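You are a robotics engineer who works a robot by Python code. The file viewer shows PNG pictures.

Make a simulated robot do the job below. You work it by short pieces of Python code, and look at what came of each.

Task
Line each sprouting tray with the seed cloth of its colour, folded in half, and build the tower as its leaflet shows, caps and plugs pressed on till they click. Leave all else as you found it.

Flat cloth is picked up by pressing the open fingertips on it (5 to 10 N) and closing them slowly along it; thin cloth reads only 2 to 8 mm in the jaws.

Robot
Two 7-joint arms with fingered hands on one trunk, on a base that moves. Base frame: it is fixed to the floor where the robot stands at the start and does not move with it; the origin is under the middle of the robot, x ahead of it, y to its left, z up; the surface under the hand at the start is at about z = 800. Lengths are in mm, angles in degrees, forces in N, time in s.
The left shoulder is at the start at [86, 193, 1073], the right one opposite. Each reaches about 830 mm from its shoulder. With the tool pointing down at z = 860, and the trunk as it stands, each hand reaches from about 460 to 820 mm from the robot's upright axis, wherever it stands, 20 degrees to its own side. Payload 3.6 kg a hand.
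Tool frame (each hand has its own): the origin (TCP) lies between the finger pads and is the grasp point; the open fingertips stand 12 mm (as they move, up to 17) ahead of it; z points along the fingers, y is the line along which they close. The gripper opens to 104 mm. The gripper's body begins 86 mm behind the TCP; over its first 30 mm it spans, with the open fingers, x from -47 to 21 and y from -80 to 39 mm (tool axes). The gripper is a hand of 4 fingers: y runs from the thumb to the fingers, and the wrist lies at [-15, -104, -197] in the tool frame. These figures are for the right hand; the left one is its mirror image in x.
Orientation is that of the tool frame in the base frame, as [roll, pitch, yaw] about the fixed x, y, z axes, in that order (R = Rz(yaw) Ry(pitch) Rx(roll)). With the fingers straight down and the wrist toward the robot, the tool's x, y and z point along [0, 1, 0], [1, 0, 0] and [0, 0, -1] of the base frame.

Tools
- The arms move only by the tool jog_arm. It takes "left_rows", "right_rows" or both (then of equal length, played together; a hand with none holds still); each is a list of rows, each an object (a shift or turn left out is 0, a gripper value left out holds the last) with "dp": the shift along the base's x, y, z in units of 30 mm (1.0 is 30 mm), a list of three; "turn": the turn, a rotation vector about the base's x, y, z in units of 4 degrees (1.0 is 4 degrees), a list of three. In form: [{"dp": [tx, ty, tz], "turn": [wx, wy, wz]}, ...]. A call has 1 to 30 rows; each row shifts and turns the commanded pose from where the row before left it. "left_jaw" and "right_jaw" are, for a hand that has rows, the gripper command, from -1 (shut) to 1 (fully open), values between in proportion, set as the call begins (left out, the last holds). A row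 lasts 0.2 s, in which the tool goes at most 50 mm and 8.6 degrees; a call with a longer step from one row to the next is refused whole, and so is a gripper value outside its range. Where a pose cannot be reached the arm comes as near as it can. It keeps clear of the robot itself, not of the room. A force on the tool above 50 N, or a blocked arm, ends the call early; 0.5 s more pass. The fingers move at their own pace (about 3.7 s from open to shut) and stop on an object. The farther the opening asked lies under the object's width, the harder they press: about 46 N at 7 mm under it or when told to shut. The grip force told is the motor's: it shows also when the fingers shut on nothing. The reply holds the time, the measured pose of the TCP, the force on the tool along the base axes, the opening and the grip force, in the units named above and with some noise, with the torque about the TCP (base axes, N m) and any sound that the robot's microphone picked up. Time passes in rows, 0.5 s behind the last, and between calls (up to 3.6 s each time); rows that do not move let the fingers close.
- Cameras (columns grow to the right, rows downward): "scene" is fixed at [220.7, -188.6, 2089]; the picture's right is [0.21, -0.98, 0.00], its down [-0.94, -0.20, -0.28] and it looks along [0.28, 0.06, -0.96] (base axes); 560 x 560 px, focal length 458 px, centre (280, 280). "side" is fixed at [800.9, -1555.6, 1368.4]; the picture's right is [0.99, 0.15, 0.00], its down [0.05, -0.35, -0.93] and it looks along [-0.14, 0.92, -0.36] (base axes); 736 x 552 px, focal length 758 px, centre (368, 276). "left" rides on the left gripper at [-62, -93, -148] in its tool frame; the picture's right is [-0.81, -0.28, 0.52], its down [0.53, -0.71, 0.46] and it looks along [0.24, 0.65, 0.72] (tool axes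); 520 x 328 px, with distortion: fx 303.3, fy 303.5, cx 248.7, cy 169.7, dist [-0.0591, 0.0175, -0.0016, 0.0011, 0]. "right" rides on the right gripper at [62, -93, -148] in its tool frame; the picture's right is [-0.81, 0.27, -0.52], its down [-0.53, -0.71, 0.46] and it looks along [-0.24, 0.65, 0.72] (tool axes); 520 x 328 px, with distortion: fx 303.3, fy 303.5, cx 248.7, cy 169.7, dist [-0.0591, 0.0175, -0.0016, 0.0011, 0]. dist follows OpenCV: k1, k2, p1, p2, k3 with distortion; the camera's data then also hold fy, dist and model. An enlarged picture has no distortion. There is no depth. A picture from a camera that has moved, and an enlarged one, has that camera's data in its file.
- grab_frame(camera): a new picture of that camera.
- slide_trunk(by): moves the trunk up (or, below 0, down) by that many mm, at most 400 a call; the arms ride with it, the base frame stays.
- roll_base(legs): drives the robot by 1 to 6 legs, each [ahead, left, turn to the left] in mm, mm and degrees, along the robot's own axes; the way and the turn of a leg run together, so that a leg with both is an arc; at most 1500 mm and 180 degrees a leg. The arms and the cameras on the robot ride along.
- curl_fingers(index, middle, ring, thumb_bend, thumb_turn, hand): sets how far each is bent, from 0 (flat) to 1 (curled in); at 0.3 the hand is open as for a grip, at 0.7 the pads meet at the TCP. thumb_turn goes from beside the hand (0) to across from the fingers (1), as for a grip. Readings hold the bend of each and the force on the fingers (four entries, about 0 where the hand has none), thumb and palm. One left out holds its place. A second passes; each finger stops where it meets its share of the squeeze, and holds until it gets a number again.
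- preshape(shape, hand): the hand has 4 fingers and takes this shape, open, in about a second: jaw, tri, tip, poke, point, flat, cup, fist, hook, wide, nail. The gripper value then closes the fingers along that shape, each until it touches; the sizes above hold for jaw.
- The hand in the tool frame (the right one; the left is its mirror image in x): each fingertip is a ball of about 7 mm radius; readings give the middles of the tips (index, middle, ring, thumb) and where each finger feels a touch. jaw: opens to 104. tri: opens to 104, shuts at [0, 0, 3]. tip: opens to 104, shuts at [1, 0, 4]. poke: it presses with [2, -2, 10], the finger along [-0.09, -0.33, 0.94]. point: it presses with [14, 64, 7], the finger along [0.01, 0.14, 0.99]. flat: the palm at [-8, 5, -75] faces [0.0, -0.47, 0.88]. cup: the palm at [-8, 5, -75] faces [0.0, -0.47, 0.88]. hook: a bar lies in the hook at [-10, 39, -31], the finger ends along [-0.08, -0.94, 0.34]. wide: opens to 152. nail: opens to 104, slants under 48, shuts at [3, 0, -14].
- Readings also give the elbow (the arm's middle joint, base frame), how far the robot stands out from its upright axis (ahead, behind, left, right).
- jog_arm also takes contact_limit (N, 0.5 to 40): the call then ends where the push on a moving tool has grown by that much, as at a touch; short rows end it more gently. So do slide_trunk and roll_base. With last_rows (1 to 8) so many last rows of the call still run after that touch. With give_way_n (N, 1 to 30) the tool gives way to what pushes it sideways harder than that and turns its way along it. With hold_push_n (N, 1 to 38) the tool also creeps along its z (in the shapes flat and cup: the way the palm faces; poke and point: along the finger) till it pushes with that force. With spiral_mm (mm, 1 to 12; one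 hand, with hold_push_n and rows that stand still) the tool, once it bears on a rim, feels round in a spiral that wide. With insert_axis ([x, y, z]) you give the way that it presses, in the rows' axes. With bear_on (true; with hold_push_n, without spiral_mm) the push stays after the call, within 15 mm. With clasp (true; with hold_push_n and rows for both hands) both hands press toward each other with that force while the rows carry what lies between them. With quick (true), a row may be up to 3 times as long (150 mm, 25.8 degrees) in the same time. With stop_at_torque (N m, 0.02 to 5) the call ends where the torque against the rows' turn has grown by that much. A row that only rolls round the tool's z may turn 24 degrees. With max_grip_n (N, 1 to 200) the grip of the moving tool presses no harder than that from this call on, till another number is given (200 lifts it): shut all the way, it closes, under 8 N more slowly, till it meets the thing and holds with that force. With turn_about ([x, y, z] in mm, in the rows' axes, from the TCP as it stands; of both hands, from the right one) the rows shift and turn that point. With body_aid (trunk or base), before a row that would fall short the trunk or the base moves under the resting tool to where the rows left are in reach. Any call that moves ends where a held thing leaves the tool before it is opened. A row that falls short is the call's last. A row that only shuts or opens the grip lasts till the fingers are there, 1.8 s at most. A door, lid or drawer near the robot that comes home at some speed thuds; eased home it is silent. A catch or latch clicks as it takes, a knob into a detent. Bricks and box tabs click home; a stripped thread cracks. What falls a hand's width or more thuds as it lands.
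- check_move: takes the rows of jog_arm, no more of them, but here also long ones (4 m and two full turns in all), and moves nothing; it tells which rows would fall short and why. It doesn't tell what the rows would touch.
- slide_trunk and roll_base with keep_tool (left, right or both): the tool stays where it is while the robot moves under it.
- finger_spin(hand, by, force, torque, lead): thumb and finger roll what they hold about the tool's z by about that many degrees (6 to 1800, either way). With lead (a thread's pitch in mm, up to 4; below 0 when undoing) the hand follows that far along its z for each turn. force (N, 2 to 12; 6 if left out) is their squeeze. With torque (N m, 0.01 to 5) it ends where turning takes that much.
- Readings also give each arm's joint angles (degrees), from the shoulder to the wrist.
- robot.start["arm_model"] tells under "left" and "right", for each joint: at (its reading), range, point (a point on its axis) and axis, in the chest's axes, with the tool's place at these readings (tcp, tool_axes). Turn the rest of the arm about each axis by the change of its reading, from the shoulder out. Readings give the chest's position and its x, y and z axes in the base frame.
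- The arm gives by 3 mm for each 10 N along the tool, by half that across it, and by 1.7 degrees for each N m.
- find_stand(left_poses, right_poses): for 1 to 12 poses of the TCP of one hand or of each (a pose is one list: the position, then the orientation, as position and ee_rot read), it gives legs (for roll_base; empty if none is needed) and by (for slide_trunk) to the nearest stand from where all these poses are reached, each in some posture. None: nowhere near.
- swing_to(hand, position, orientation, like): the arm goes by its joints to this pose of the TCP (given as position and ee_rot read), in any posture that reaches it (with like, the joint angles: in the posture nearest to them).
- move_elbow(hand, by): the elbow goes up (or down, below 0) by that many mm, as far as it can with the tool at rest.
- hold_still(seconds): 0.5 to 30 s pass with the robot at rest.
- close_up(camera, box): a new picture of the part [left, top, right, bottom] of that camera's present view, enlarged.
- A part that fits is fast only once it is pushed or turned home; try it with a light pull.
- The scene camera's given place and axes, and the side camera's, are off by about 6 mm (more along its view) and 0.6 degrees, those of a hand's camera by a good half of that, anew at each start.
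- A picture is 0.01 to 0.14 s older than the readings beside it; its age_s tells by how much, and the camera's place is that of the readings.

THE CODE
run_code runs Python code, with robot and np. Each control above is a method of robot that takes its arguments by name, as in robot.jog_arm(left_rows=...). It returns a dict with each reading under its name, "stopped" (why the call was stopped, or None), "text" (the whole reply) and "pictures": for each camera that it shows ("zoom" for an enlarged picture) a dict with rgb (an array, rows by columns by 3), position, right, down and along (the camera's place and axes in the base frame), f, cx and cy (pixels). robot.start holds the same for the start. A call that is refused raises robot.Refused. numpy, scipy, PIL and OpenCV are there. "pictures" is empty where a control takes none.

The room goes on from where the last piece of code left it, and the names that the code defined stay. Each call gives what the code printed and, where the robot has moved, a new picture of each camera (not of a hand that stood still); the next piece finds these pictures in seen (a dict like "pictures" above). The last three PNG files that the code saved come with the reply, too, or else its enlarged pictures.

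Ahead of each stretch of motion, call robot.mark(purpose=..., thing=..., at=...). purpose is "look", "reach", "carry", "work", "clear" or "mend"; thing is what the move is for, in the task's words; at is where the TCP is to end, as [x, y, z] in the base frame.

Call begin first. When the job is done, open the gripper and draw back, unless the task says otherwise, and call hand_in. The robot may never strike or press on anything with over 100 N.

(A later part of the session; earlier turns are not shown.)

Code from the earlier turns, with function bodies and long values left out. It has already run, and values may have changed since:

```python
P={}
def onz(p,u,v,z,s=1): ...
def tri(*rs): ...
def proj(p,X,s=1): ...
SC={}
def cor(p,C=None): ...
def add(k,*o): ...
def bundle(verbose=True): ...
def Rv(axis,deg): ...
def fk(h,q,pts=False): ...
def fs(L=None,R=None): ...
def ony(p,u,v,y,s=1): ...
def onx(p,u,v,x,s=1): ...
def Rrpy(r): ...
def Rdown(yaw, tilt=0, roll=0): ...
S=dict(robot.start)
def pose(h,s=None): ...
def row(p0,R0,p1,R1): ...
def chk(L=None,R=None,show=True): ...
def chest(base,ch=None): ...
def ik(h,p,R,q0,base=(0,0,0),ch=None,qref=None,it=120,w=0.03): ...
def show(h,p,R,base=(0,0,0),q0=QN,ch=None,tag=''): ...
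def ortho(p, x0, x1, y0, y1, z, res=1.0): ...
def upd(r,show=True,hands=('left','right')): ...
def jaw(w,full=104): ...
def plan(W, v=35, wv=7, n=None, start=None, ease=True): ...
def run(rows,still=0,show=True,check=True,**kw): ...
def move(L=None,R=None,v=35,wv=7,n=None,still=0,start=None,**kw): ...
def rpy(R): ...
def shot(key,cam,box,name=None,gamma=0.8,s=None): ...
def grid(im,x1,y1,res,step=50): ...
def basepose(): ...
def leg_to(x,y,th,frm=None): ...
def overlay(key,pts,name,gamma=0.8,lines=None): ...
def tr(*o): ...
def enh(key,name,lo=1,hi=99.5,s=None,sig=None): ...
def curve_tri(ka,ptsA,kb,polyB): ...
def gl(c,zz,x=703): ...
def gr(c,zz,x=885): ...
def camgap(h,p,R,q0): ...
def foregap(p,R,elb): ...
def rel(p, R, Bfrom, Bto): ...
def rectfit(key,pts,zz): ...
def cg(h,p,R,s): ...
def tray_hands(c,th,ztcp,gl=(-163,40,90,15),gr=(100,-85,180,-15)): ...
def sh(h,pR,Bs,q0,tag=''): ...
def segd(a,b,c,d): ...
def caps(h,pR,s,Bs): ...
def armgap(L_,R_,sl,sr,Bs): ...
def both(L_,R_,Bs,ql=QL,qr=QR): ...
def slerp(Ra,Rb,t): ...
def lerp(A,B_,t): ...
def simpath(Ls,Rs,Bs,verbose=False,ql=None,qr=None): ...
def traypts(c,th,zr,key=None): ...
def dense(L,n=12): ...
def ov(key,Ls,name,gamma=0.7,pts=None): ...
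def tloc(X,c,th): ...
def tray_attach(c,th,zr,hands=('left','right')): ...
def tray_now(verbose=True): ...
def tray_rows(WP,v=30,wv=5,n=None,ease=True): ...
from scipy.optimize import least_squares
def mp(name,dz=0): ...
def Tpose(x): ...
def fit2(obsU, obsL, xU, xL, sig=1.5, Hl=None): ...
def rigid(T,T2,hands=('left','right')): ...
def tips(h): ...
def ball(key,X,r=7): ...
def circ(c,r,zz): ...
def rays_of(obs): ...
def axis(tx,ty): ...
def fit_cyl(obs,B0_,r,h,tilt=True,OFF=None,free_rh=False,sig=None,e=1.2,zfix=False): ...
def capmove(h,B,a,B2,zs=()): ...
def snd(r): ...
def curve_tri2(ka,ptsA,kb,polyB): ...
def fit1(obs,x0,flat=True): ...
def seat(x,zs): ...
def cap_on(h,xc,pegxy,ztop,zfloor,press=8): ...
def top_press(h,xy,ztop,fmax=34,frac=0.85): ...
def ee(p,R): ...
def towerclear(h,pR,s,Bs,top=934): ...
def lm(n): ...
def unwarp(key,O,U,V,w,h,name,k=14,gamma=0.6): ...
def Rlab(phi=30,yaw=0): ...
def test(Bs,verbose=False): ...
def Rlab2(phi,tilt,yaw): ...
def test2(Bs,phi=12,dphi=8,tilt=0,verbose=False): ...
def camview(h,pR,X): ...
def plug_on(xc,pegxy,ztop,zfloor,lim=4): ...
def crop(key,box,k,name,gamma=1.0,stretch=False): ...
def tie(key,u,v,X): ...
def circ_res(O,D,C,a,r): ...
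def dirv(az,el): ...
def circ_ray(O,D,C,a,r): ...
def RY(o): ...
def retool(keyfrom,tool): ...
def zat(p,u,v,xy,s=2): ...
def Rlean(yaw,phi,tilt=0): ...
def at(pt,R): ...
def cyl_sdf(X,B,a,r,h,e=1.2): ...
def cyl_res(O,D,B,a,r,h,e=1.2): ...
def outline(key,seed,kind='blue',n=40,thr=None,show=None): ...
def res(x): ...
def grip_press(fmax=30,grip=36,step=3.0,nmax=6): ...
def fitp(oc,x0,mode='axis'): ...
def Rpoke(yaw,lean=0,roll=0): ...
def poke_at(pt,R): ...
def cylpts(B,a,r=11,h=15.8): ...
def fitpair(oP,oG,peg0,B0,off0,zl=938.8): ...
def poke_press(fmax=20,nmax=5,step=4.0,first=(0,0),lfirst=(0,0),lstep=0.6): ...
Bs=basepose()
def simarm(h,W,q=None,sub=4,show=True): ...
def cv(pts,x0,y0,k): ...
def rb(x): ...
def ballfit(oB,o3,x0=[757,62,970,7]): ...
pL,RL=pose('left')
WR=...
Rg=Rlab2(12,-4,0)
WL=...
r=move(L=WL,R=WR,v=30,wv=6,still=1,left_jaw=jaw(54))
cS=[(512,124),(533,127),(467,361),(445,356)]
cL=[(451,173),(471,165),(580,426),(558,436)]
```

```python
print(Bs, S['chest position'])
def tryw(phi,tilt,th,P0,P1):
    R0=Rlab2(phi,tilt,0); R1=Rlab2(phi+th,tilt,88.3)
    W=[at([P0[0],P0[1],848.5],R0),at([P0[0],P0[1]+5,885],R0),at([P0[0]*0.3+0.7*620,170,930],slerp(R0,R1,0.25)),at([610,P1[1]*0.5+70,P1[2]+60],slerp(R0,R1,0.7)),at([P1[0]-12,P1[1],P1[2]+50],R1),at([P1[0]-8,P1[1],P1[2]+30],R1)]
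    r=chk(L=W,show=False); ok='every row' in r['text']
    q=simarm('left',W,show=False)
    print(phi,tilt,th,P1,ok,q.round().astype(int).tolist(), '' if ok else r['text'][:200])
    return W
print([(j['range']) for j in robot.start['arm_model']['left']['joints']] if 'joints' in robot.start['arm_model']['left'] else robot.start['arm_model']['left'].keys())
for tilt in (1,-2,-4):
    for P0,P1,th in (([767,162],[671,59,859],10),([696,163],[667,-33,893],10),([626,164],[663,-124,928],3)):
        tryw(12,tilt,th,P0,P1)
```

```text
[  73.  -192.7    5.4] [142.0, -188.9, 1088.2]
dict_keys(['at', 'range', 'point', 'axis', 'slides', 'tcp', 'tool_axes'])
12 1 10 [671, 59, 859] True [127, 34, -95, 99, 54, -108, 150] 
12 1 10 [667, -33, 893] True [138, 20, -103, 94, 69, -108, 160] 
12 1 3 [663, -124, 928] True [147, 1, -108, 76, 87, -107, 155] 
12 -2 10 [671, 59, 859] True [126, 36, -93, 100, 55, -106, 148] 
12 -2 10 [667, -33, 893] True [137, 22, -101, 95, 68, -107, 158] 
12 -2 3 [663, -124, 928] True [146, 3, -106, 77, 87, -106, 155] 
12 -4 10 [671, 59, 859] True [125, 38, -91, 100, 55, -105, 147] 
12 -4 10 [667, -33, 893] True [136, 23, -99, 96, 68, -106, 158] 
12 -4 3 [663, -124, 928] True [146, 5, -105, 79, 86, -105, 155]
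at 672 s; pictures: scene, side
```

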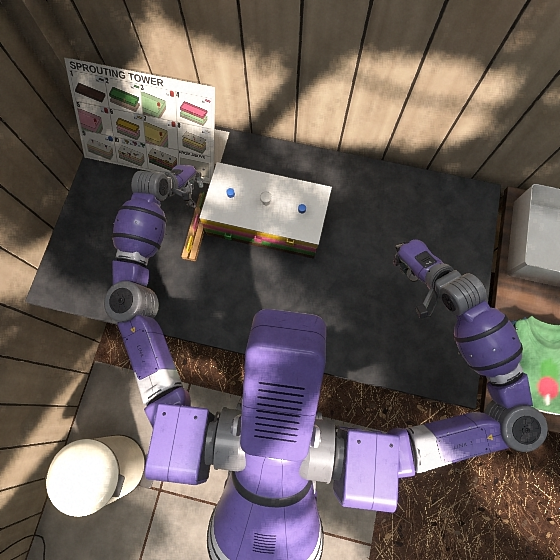

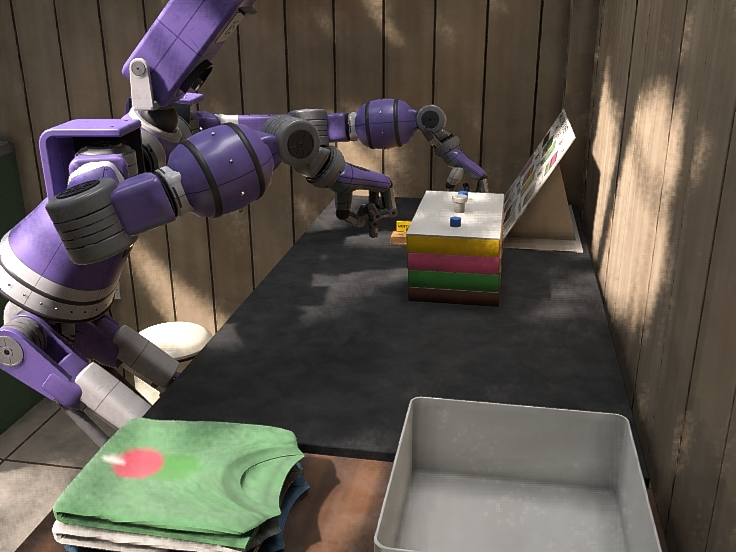

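```python
shot('pgS','scene',[218,226,240,248],'a.png',0.6)
shot('ppS','scene',[248,229,270,251],'b.png',0.9)
shot('pyS','scene',[280,231,302,253],'c.png',0.7)
```

```text
at 672 s; pictures: a.png, b.png, c.png
```

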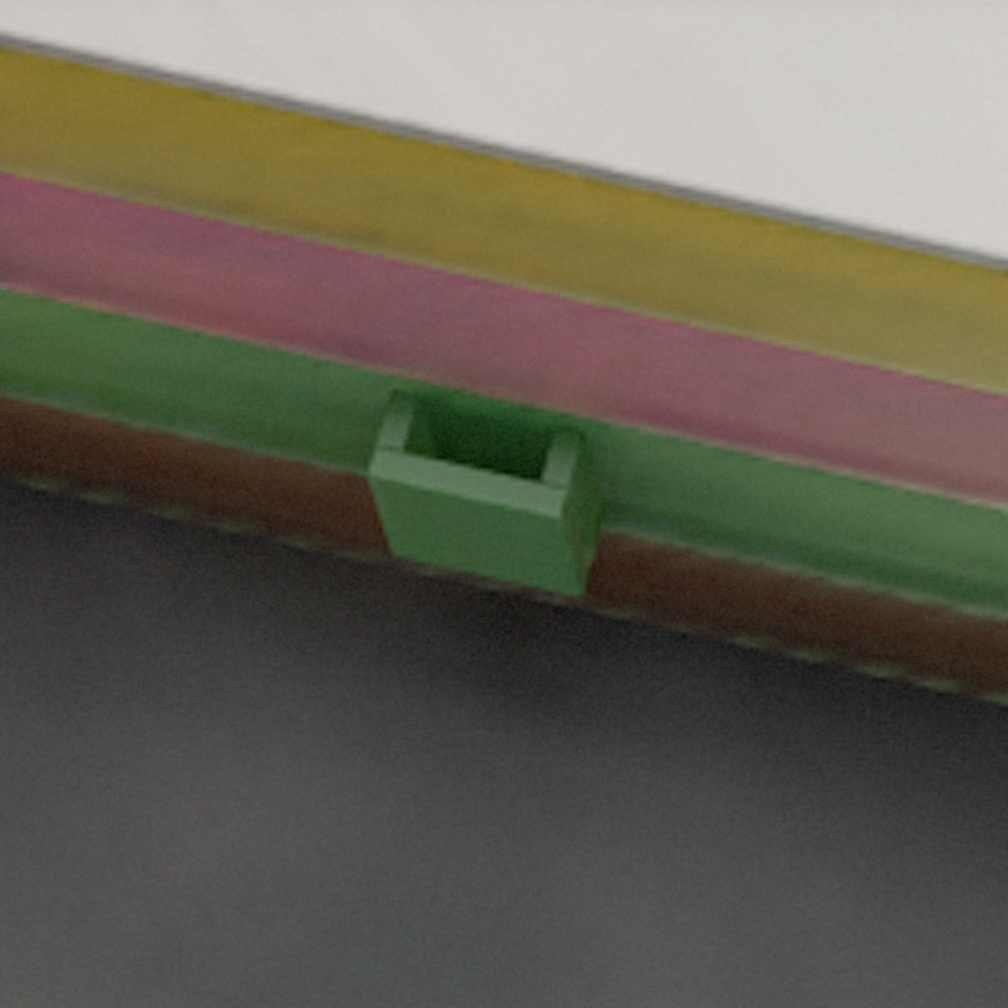

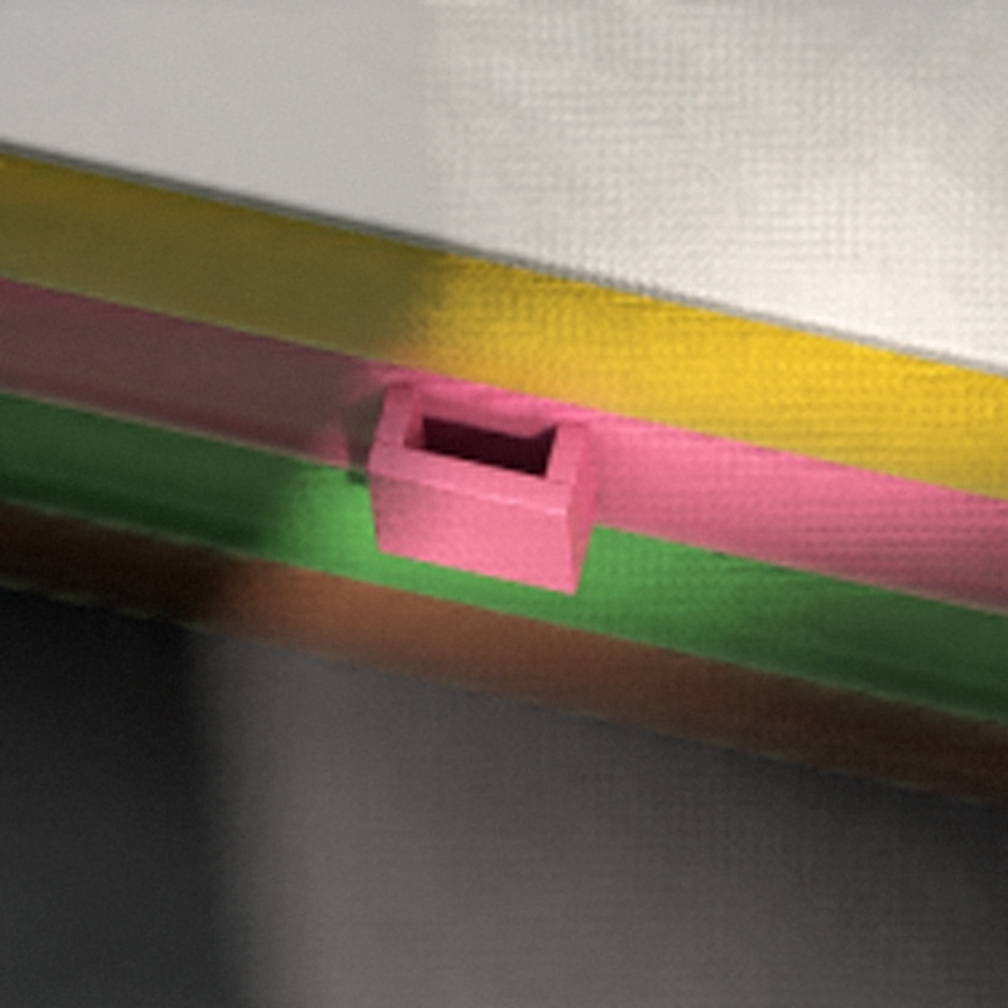

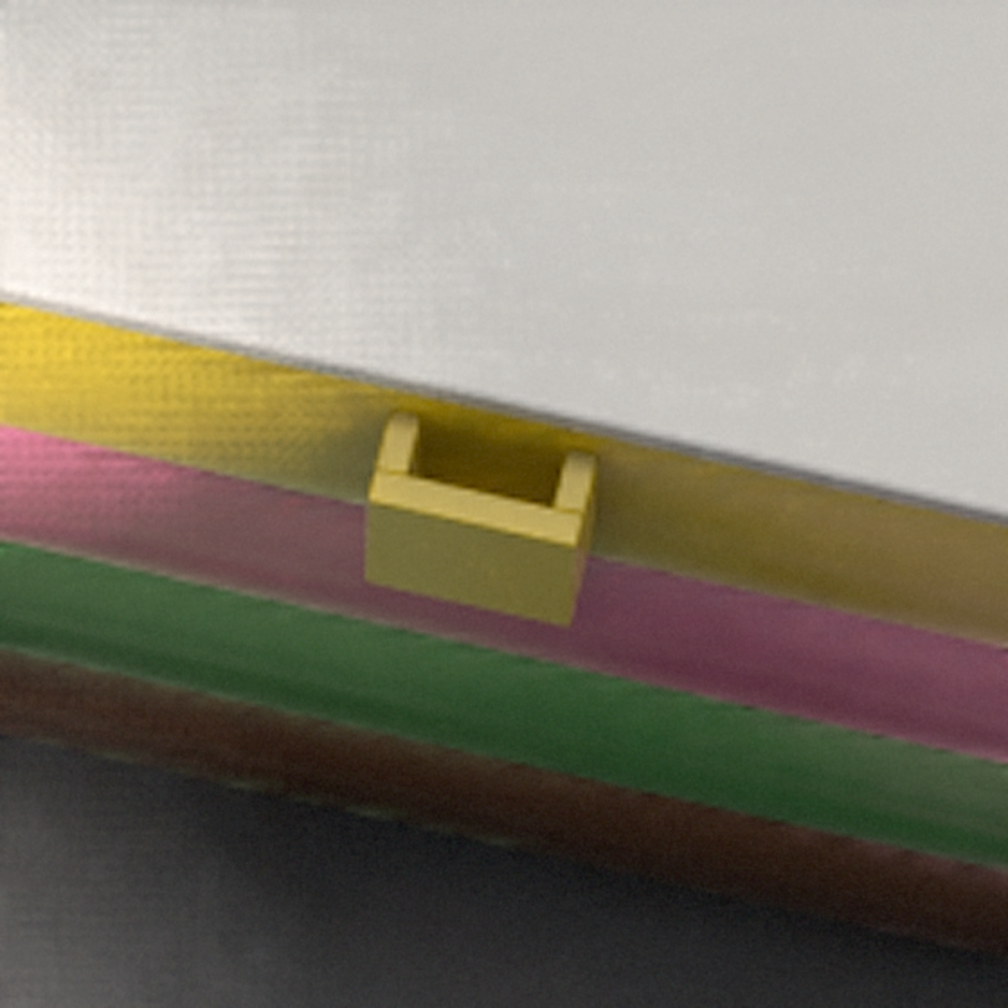

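```python
print(robot.start['arm_model']['left']['range'])
shot('pgR','right',[32,0,82,32],'a.png',0.5)
shot('ppR','right',[48,16,98,48],'b.png',0.9)
shot('pyR','right',[74,38,124,72],'c.png',0.6)
```

```text
[[-66.0, 170.0], [-23.0, 147.0], [-147.0, 147.0], [2.0, 144.0], [-164.0, 164.0], [-115.0, 115.0], [-172.0, 172.0]]
at 672 s; pictures: a.png, b.png, c.png
```

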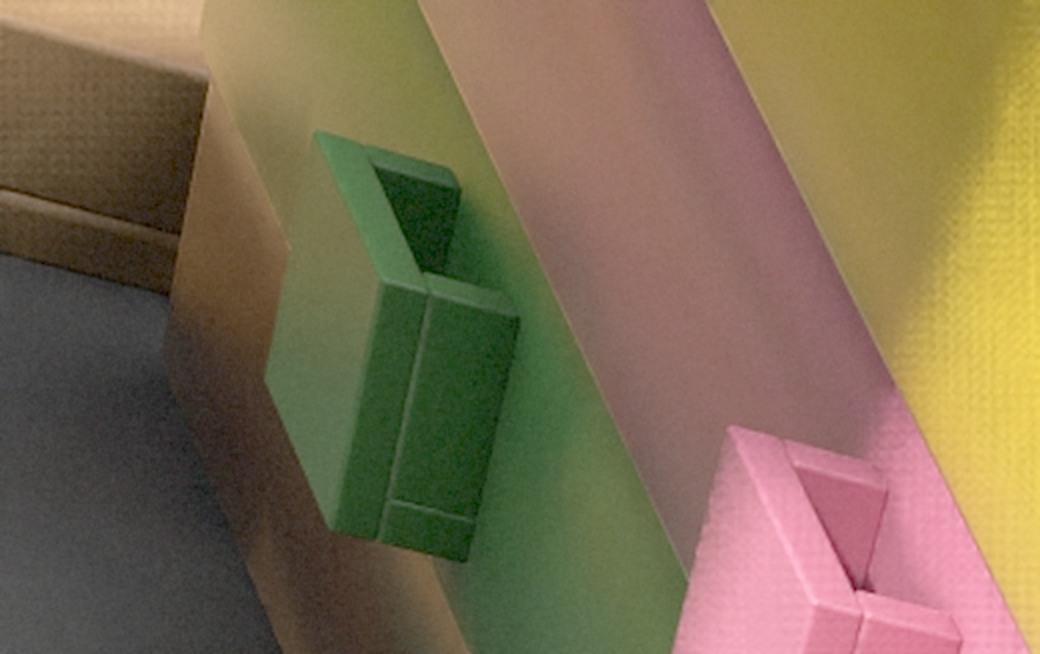

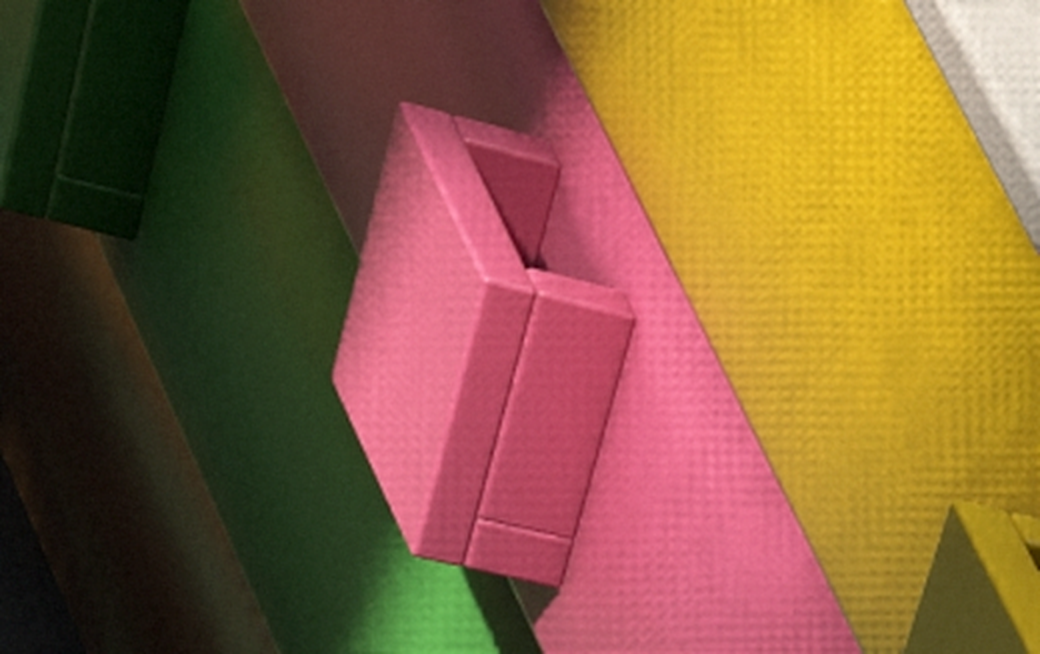

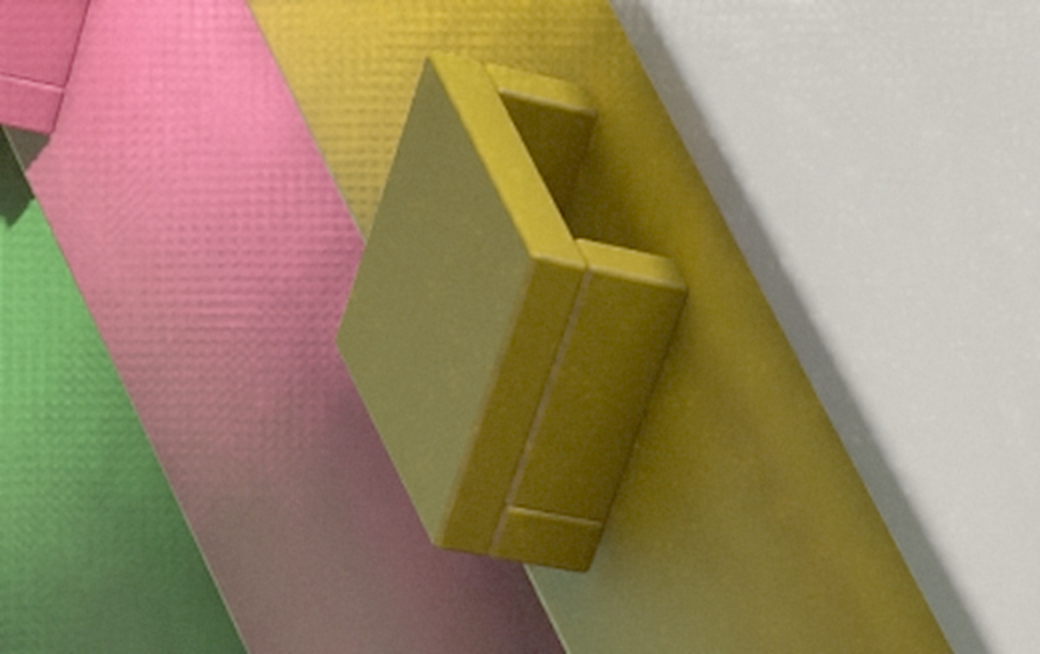

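```python
PKO={'green':{'pgS':[(370,472),(561,516),(583,432),(391,392),(583,596),(392,553)],'pgR':[(315,131),(381,282),(519,318),(450,166),(332,530),(265,380)]},
'pink':{'ppS':[(369,470),(567,514),(588,428),(390,386),(576,594),(380,549)],'ppR':[(402,102),(485,280),(635,320),(548,143),(414,555),(332,378)]},
'yellow':{'pyS':[(369,498),(576,546),(597,457),(391,411),(570,627),(365,581)],'pyR':[(429,53),(533,256),(688,290),(582,86),(440,547),(336,343)]}}
PM=np.array([[-6,10,0],[-6,-10,0],[3,-10,0],[3,10,0],[-6,-10,-24],[-6,10,-24.]])
for c,o in PKO.items():
    ks=list(o)
    T=np.array([tr((ks[0],*a),(ks[1],*b))[0] for a,b in zip(o[ks[0]],o[ks[1]])]); E=[tr((ks[0],*a),(ks[1],*b))[1][0] for a,b in zip(o[ks[0]],o[ks[1]])]
    print(c,(T-PM).round(1).tolist(),np.round(E,1))
    z={'green':859,'pink':894,'yellow':929}[c]
    print('  scene on z',np.array([onz(cor(P[ks[0]]),*a,z+m[2],1.8)-m for a,m in zip(o[ks[0]],PM)]).round(1).tolist())
```

```text
green [[671.8, 59.1, 858.0], [671.1, 59.4, 857.9], [671.3, 59.3, 858.0], [671.7, 59.0, 858.2], [671.1, 59.4, 860.4], [671.8, 59.4, 860.2]] [0.  0.  0.  0.2 0.1 0.1]
  scene on z [[671.5, 58.9, 859.0], [670.7, 59.2, 859.0], [670.9, 59.1, 859.0], [671.2, 58.8, 859.0], [671.5, 59.7, 859.0], [672.1, 59.7, 859.0]]
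pink [[667.2, -31.9, 893.2], [666.6, -31.5, 893.2], [666.8, -31.6, 892.9], [667.3, -31.9, 893.0], [666.6, -31.5, 895.6], [667.4, -31.7, 895.5]] [0.  0.1 0.  0.1 0.  0.1]
  scene on z [[666.9, -32.0, 894.0], [666.3, -31.6, 894.0], [666.4, -31.7, 894.0], [666.8, -32.1, 894.0], [667.2, -31.3, 894.0], [668.0, -31.5, 894.0]]
yellow [[663.1, -122.8, 927.9], [662.2, -122.7, 928.2], [662.4, -122.9, 928.1], [663.1, -123.2, 928.2], [662.5, -122.8, 930.6], [663.1, -122.8, 930.3]] [0.1 0.1 0.1 0.  0.1 0. ]
  scene on z [[662.9, -122.9, 929.0], [662.1, -122.8, 929.0], [662.2, -123.0, 929.0], [662.8, -123.2, 929.0], [663.0, -122.7, 929.0], [663.6, -122.7, 929.0]]
at 672 s; pictures: none, as the robot has not moved
```

```python
PK={'green':np.array([671.4,59.2,858.]),'pink':np.array([667.0,-31.7,893.1]),'yellow':np.array([662.7,-122.9,928.1])}
Rg=Rlab2(12,0.5,-0.3)
W=[at([766.8,162.6,866],Rg),at([766.8,162.2,848.8],Rg)]
robot.mark(purpose='reach',thing='green CRESS label',at=W[-1][0].round(1).tolist())
r=move(L=W,v=6,wv=2,contact_limit=4); snd(r); print(tips('left'))
shot('lbS','scene',[180,185,225,230],'a.png',0.7)
shot('lbL','left',[215,170,315,320],'b.png',0.7)
```

```text
left [766.8 162.5 852.3] [179.2  11.7  89.8] F [ 1.  -0.2  0.1] T [0.03, 0.15, -0.03] w 52.6 g 0.0 ff [0.0, 0.0, 0.0, 0.1, 0.1, 0.0] q [112, 42, -73, 54, 85, -54, 7] elb [370.0, 214.0, 1036.0]
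t 674.0 base [73.0, -192.7, 5.4] chest [142.0, -188.9, 1088.2] stopped None
  >> left joints allow a turn about the tool's z of [20.0, -80.0]
  >> stops so far 2
[]
[array([800.95, 161.7 , 848.54]), array([762.7 , 180.03, 896.92]), array([759.36, 198.22, 900.87]), array([731.95, 162.13, 848.43])]
at 674 s; pictures: scene, left, side, a.png, b.png
```

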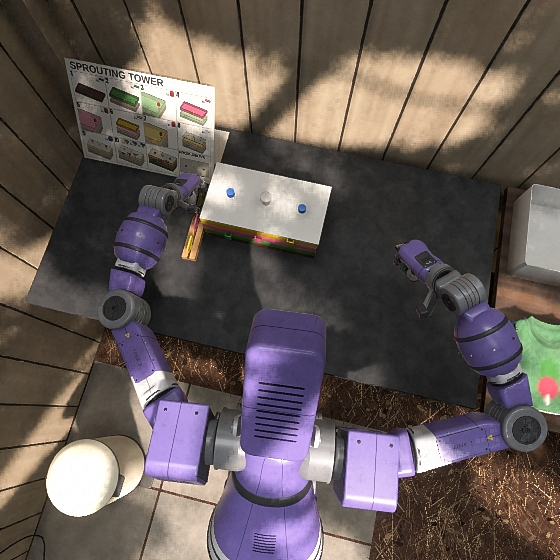

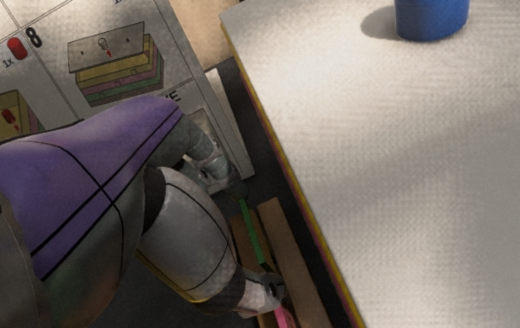

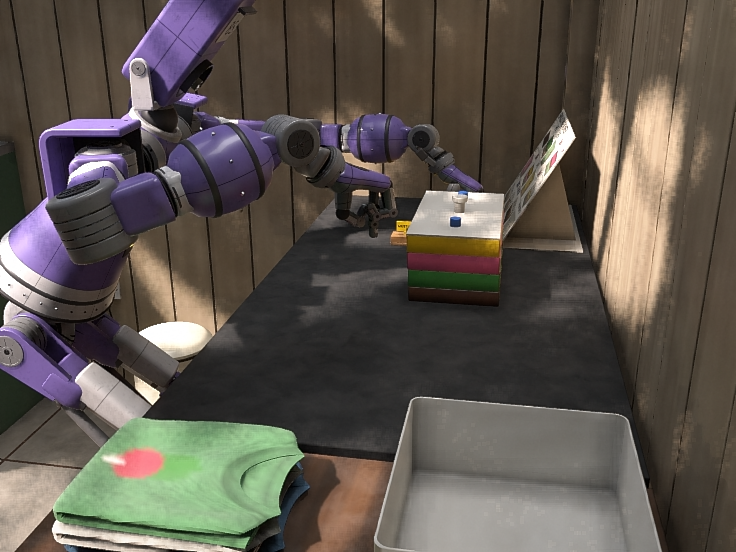

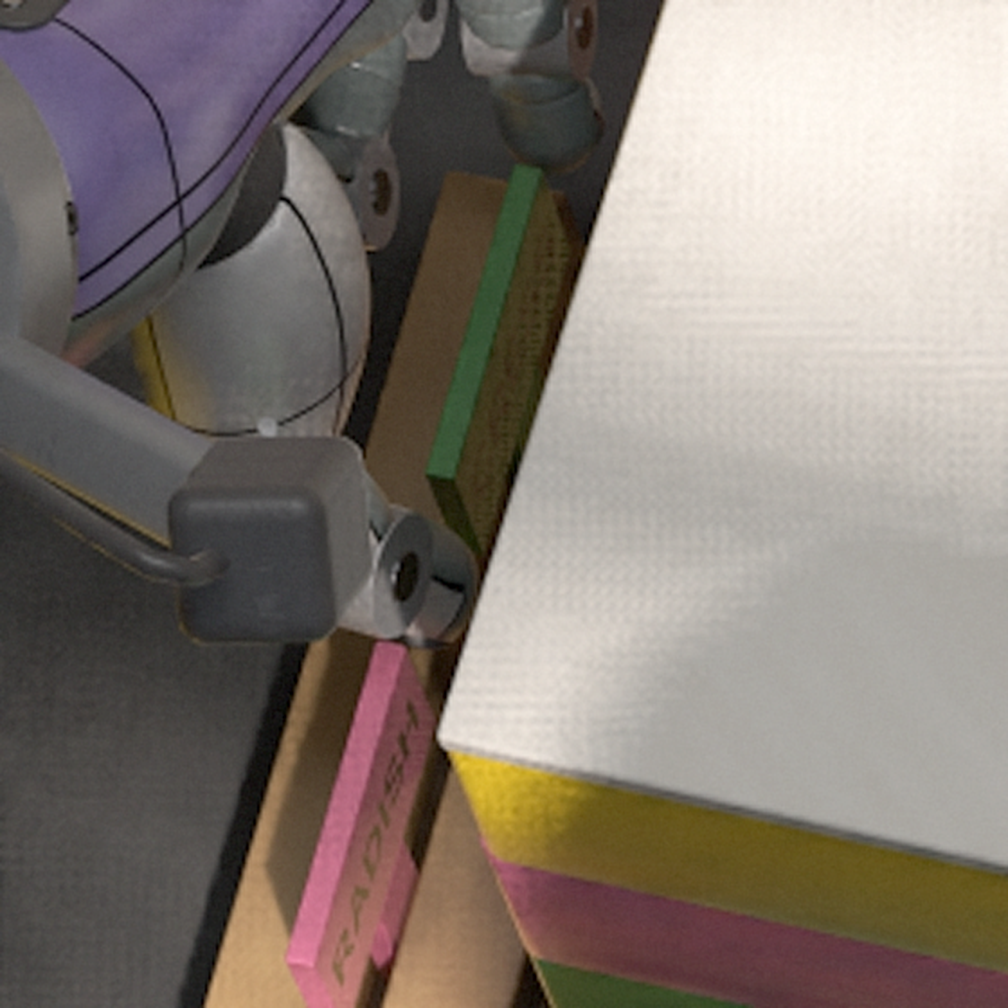

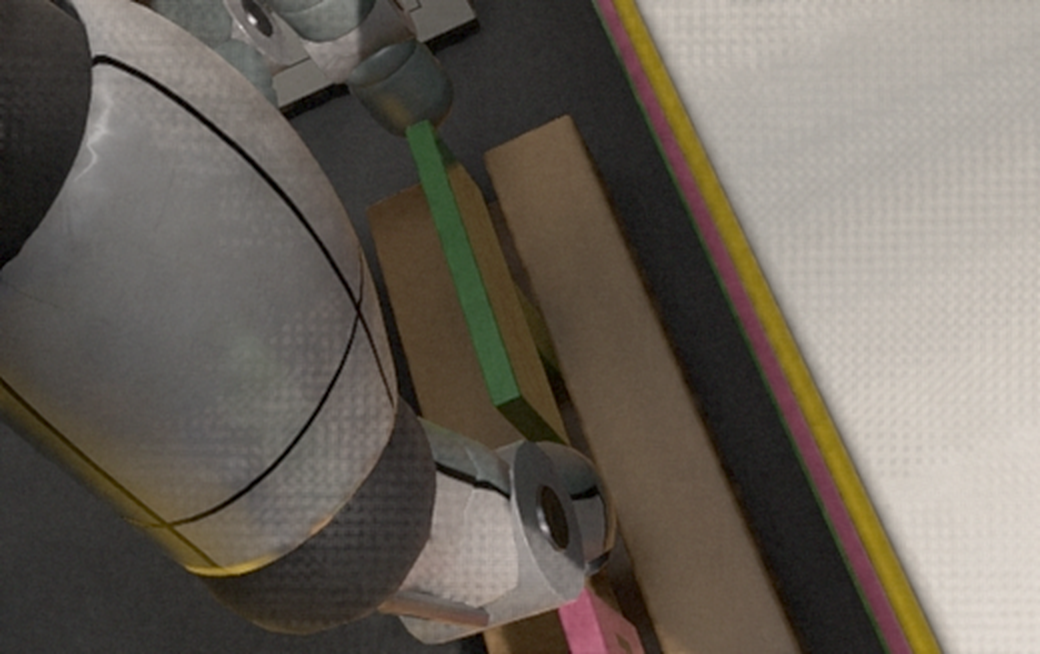

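```python
qS,qL=cor(P['lbS']),cor(P['lbL'])
cS=[(515,165),(543,169),(454,479),(426,473)]; cL=[(405,128),(429,120),(520,396),(495,406)]
for a,b in zip(cS,cL): print(np.round(onz(qS,*a,854,1.8),2),np.round(onz(qL,*b,854,2),2),tr(('lbS',*a),('lbL',*b)))
# ball silhouettes (right-hand side = -y side)
for nm,pS,pL_ in (('index',[(603,120),(594,150),(560,172),(520,158)],[(453,92),(447,115),(400,136),(380,122)]),('thumb',[(476,585),(470,555),(468,618),(448,641)],[(615,510),(609,485),(612,545),(598,568)])):
    for k,pts in (('lbS',pS),('lbL',pL_)):
        O,D,C=rays_of({k:pts})
        def rb(x):
            w=np.r_[x,848.5]-O; return np.linalg.norm(w-(w*D).sum(1)[:,None]*D,axis=1)-7.45
        s=least_squares(rb,[800 if nm=='index' else 731,163]); print(nm,k,s.x.round(2),s.fun.round(2))
```

```text
[788.8  164.21 854.  ] [788.47 163.53 854.  ] (array([788.65, 163.86, 854.01]), array([0.3, 0.3]))
[788.98 160.44 854.  ] [787.89 159.63 854.  ] (array([789.58, 160.46, 852.15]), array([0.5, 0.5]))
[743.23 160.81 854.  ] [742.09 160.18 854.  ] (array([741.4, 159.8, 856.9]), array([0.6, 0.6]))
[743.33 164.62 854.  ] [742.25 163.68 854.  ] (array([740.02, 162.58, 860.32]), array([0.6, 0.6]))
index lbS [799.61 163.25] [-0.32  0.06  0.32 -0.38]
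index lbL [799.47 162.11] [-0.27  0.08  0.3  -0.41]
thumb lbS [729.64 162.84] [-0.23  0.31 -0.2   0.3 ]
thumb lbL [728.19 161.79] [-0.16  0.16 -0.05  0.1 ]
at 674 s; pictures: none, as the robot has not moved
```

```python
r=upd(robot.jog_arm(left_rows=[{'dp':[1.2/30,0.1/30,0]}]+[{'dp':[0,0,0]}]*3,left_jaw=jaw(30),max_grip_n=7),hands=('left',)); snd(r); print(tips('left'))
shot('lbS','scene',[180,185,225,230],'a.png',0.7)
shot('lbL','left',[215,170,315,320],'b.png',0.7)
```

```text
left [767.8 162.6 852.3] [179.2  11.7  89.8] F [ 1.2 -0.3  0.4] T [0.06, 0.18, -0.02] w 41.0 g 7.1 ff [5.9, 0.1, 0.0, 0.0, 6.1, 0.1] q [112, 42, -73, 53, 86, -54, 6] elb [371.0, 213.0, 1036.0]
t 675.2 base [73.0, -192.7, 5.4] chest [142.0, -188.9, 1088.2] stopped None
  >> left_mean force [0.9, -0.23, 0.43]
  >> left_touch [[-0.1, 22.8, 3.4], None, None, [0.2, -23.0, 1.9]]
  >> right_mean force [0.35, -0.79, -0.57]
  >> left joints allow a turn about the tool's z of [20.0, -80.0]
  >> stops so far 2
[]
[array([795.95, 162.52, 848.92]), array([764.11, 181.18, 903.96]), array([760.46, 199.86, 907.81]), array([738.24, 161.66, 849.23])]
at 675 s; pictures: scene, left, side, a.png, b.png
```

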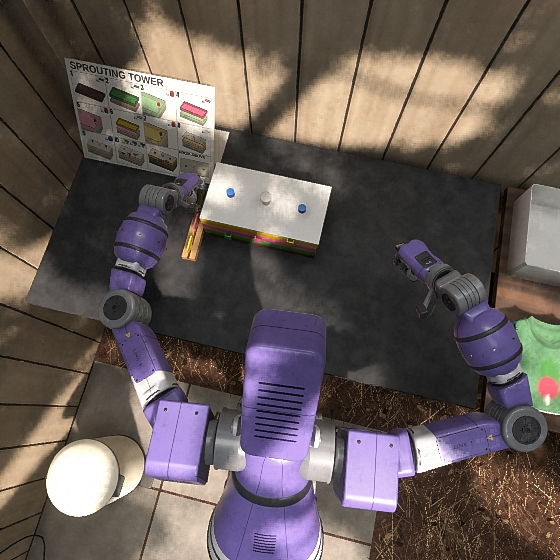

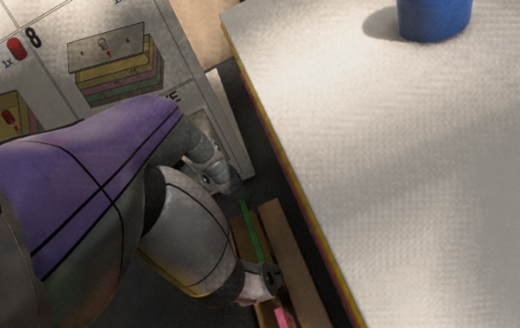

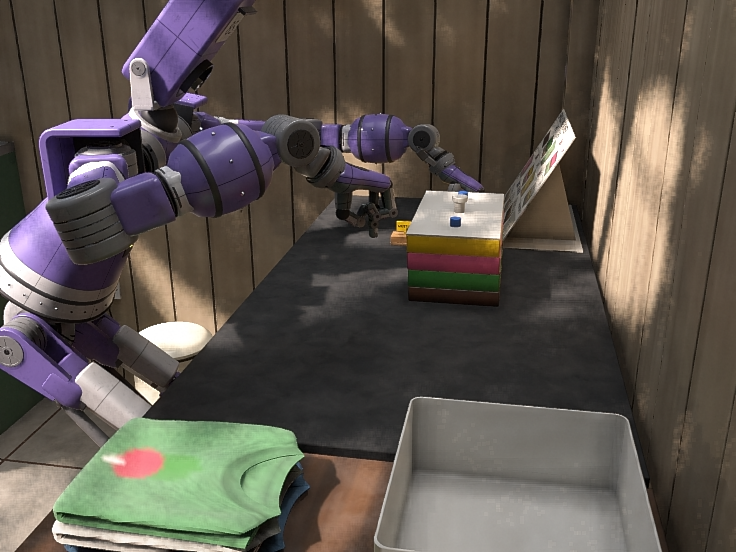

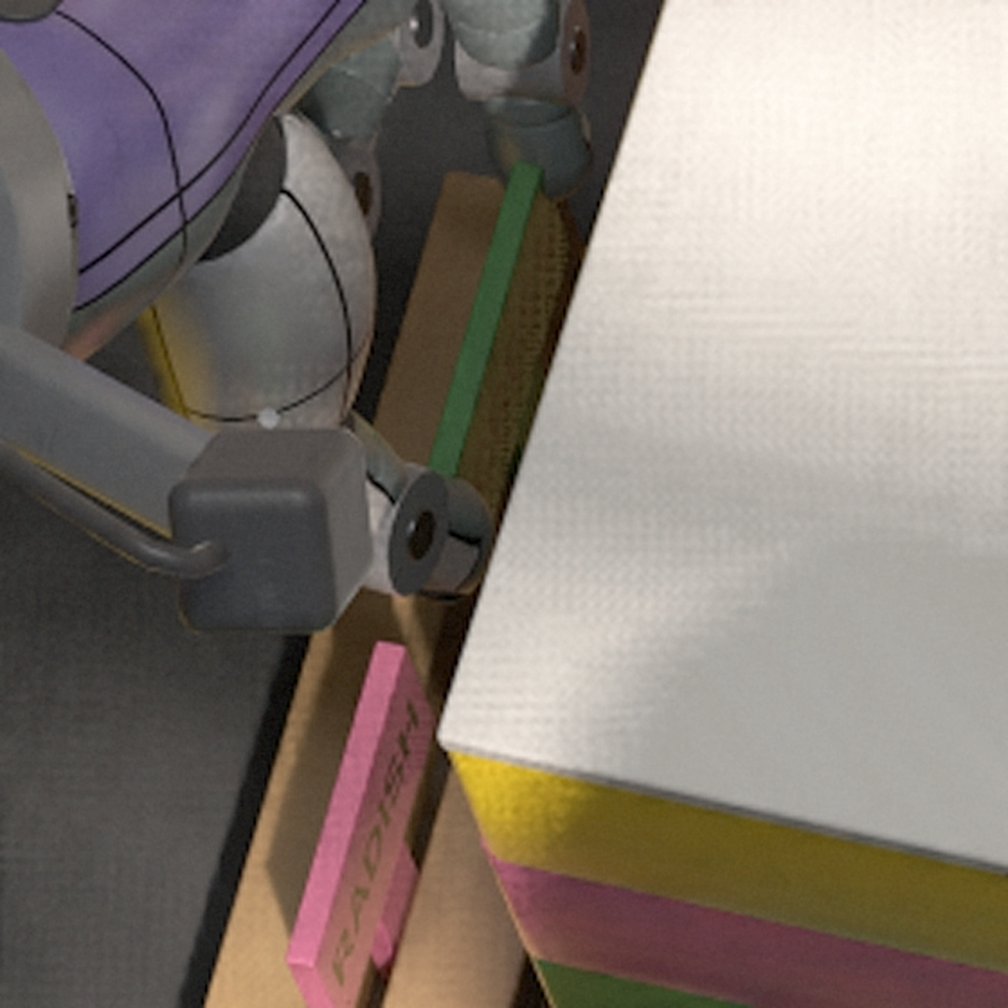

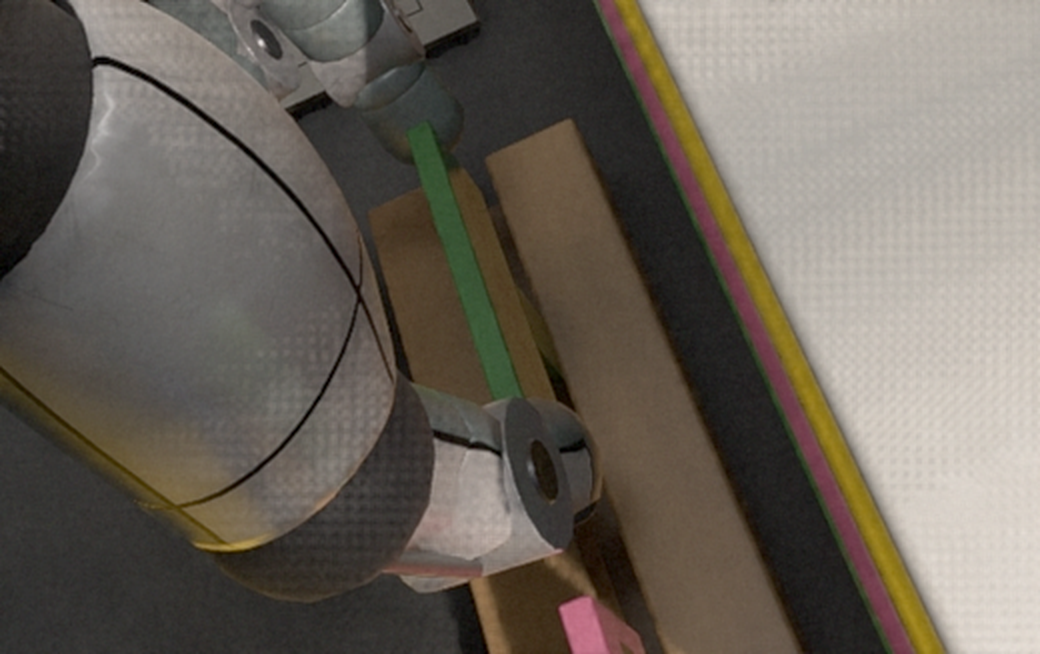

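```python
def Rlabel(theta,yaw,roll=0): return Rv([0,0,1],yaw)@Rv([1,0,0],-theta)@Rv([0,1,0],roll)   # columns: u (toward index), v (away from wall), w (up)
def setlab(B,RL_):
    global LT
    p,R=pose('left'); LT=(RL_.T@(p-np.array(B,float)),RL_.T@R)
def labpose(B,theta,yaw,roll=0):
    Q=Rlabel(theta,yaw,roll); return (np.array(B,float)+Q@LT[0],Q@LT[1])
def labnow():
    p,R=pose('left'); Q=R@LT[1].T; return p-Q@LT[0],Q
setlab([767.1,161.8,805.7],Rlabel(0,-0.3))
def labpath(B0,pk,th,yaw=88.3):
    x0,y0=B0[:2]; zt=max(pk[2]+14,872)
    W=[labpose([x0,y0,826],0,-0.3),labpose([x0-3,y0+8,862],0,0),
       labpose([min(x0-10,665),186,zt+4],th*0.3,28),labpose([618,140,zt+4],th*0.7,62),labpose([628,pk[1]*0.75+0.25*110,zt],th,84),labpose(pk+[-14,0.4,7],th,yaw)]
    return W
W=labpath([767.1,161.8],PK['green'],10)
chk(L=W); q=simarm('left',W)
print(camview('left',W[-1],[PK['green'],PK['green']+[-14,0,7]]),camview('right',pose('right'),[PK['green'],PK['green']+[-14,0,7],PK['green']+[-22,0,55]]))
```

```text
every row is in reach
left fingertips at the last pose, as now bent (base frame): [[651.0, 88.0, 907.0], [621.0, 57.0, 957.0], [602.0, 54.0, 958.0], [649.0, 31.0, 907.0]]
[768. 163. 873.] [107, 39, -53, 54, 72, -64, 6] e0 m51 d561 elb [ 375.  206. 1014.] (-3, 92) {'up': 260, 'fore': 88, 'palm': 14, 'fing': -7, 'cam': 70}
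[765. 171. 909.] [110, 39, -52, 54, 72, -68, 6] e0 m47 d561 elb [ 377.  209. 1029.] (1, 92) {'up': 264, 'fore': 121, 'palm': 36, 'fing': 1, 'cam': 106}
[664. 189. 922.] [106, 63, -59, 97, 60, -72, 59] e0 m43 d442 elb [ 275.  288. 1035.] (-63, 67) {'up': 383, 'fore': 162, 'palm': 63, 'fing': 19, 'cam': 141}
[613. 144. 922.] [117, 62, -76, 117, 49, -96, 113] e0 m19 d363 elb [ 288.  283. 1059.] (-78, 49) {'up': 375, 'fore': 180, 'palm': 64, 'fing': 21, 'cam': 148}
[619.  74. 918.] [131, 43, -95, 112, 57, -110, 149] e0 m5 d384 elb [ 368.  221. 1101.] (-47, 79) {'up': 302, 'fore': 155, 'palm': 59, 'fing': 14, 'cam': 129}
[649.  61. 911.] [132, 36, -97, 102, 59, -109, 151] e0 m5 d422 elb [ 392.  192. 1104.] (-46, 80) {'up': 277, 'fore': 126, 'palm': 31, 'fing': -16, 'cam': 112}
(array([ 649.25,  -34.51, 1070.  ]), array([[294.24, 253.66],
       [275.23, 256.46]])) (array([ 495.23, -433.71, 1123.04]), array([[ 42.15,   8.12],
       [ 31.76,   0.62],
       [ 31.07, -35.11]]))
at 675 s; pictures: scene, side
```

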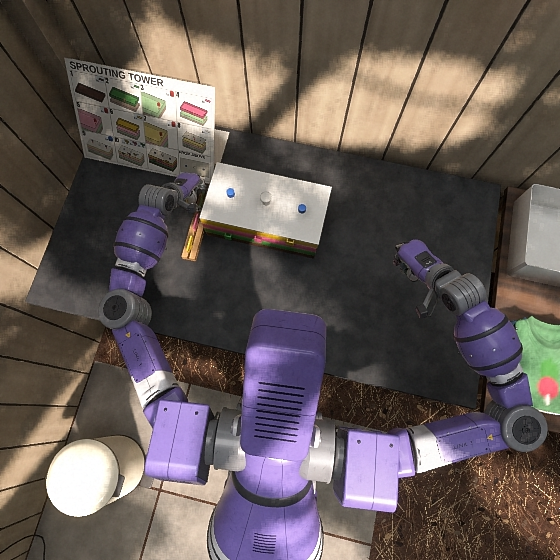

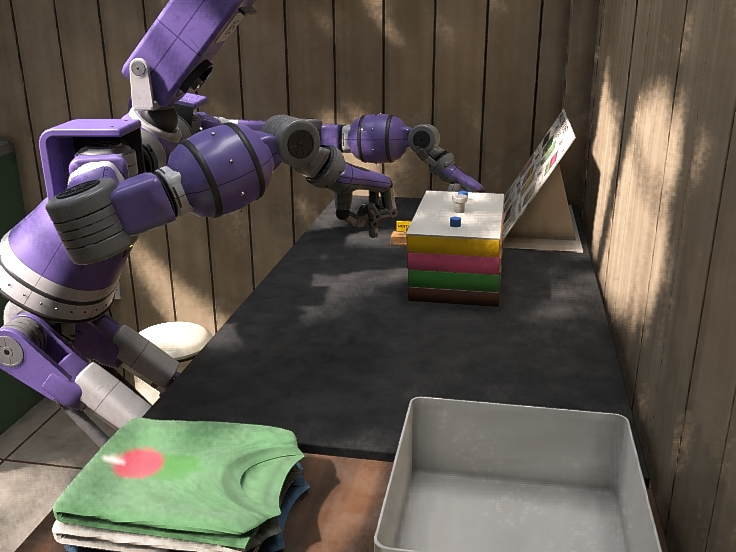

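```python
pR,RR=pose('right')
for yaw,tilt in ((130,22),(136,20),(138,24),(134,25)):
    R2=Rdown(yaw,tilt); p2=pR+[8,12,0]
    c,uv=camview('right',(p2,R2),[PK['green'],PK['green']+[-22,0,55],PK['pink'],PK['yellow'],PK['yellow']+[0,0,50]])
    r=chk(R=[(p2,R2)],show=False)
    print(yaw,tilt,c.round(),uv.round().tolist(),'every row' in r['text'])
```

```text
130 22 [ 491. -432. 1104.] [[21.0, 40.0], [12.0, -3.0], [46.0, 54.0], [79.0, 74.0], [96.0, 33.0]] True
136 20 [ 499. -444. 1109.] [[62.0, 44.0], [56.0, 5.0], [81.0, 57.0], [108.0, 75.0], [125.0, 38.0]] True
138 24 [ 496. -454. 1099.] [[64.0, 62.0], [61.0, 25.0], [83.0, 74.0], [109.0, 89.0], [127.0, 53.0]] True
134 25 [ 491. -445. 1096.] [[39.0, 58.0], [34.0, 19.0], [61.0, 70.0], [91.0, 87.0], [109.0, 49.0]] True
at 675 s; pictures: scene, side
```

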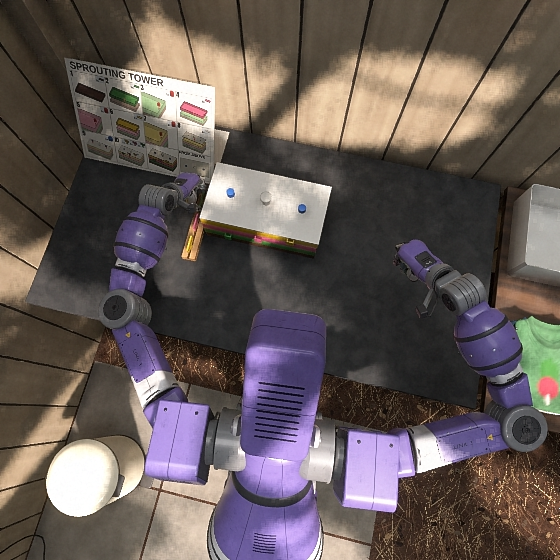

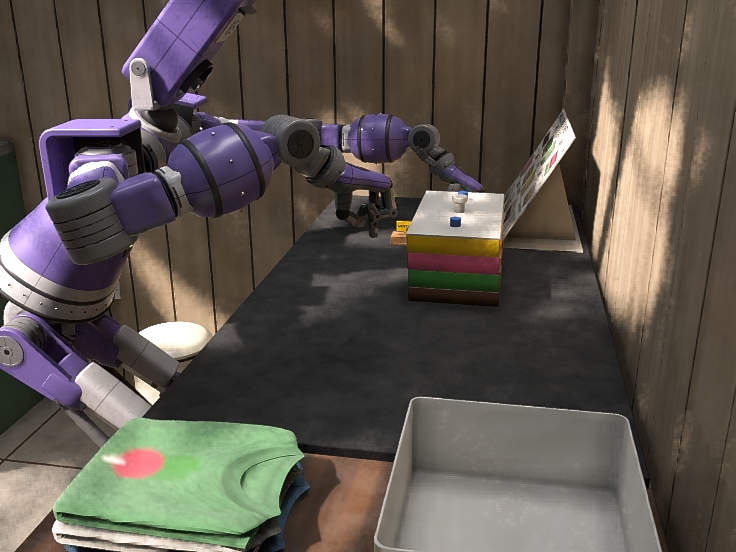

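```python
def carry(W,WR=None,v=22,wv=5):
    p,R=pose('left'); pre=[{'dp':[0,0,d/30]} for d in (3,6,11)]
    st={'left':(p+[0,0,20],R)}
    Wd={'left':W[1:]}
    if WR is not None:
        s0=pose('right'); Wd['right']=[lerp(s0,WR,t) for t in np.linspace(0,1,len(W))[1:]]
    rows=plan(Wd,v,wv,None,st)
    rows['left']=pre+rows['left']
    if 'right' in rows: rows['right']=[{'dp':[0,0,0]}]*3+rows['right']
    print(len(rows['left']))
    return run(rows,still=1)
robot.mark(purpose='carry',thing='green CRESS label',at=W[-1][0].round(1).tolist())
r=carry(W,(pR+[8,12,0],Rdown(138,24)),v=26,wv=6); snd(r)
print(labnow())
shot('iR','right',[38,30,98,80],'a.png',0.55)
shot('iL','left',[225,190,325,290],'b.png',0.6)
shot('iS','scene',[212,222,244,254],'c.png',0.6)
```

```text
24
left [649.2  60.  910.8] [179.1  21.9 178.4] F [ 1.  -0.2  0.3] T [0.01, 0.15, 0.09] w 41.3 g 7.3 ff [6.1, 0.1, 0.1, 0.0, 6.1, 0.1] q [127, 37, -92, 103, 54, -112, 149] elb [393.0, 191.0, 1089.0]
right [ 638.9 -388.6 1001.4] [156.    0.3 137.9] F [ 0.6 -1.5 -0.9] T [0.22, 0.0, 0.17] w 0.0 g 0.2 ff [0.0, 0.0, 0.0, 0.1, 0.0, 0.0] q [118, 79, -72, 110, 108, -42, -17] elb [288.0, -672.0, 1078.0]
t 680.6 base [73.0, -192.7, 5.4] chest [142.0, -188.9, 1088.1] stopped None
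  >> left_touch [[-0.1, 22.8, 4.3], None, None, [-0.9, -23.3, 3.0]]
  >> left joints allow a turn about the tool's z of [120.0, -30.0]
  >> right joints allow a turn about the tool's z of [170.0, -160.0]
  >> stops so far 2
[]
(array([658.22,  59.13, 865.08]), array([[ 0.03, -0.98, -0.18],
       [ 1.  ,  0.03,  0.  ],
       [ 0.  , -0.18,  0.98]]))
at 681 s; pictures: scene, right, left, side, a.png, b.png, c.png
```

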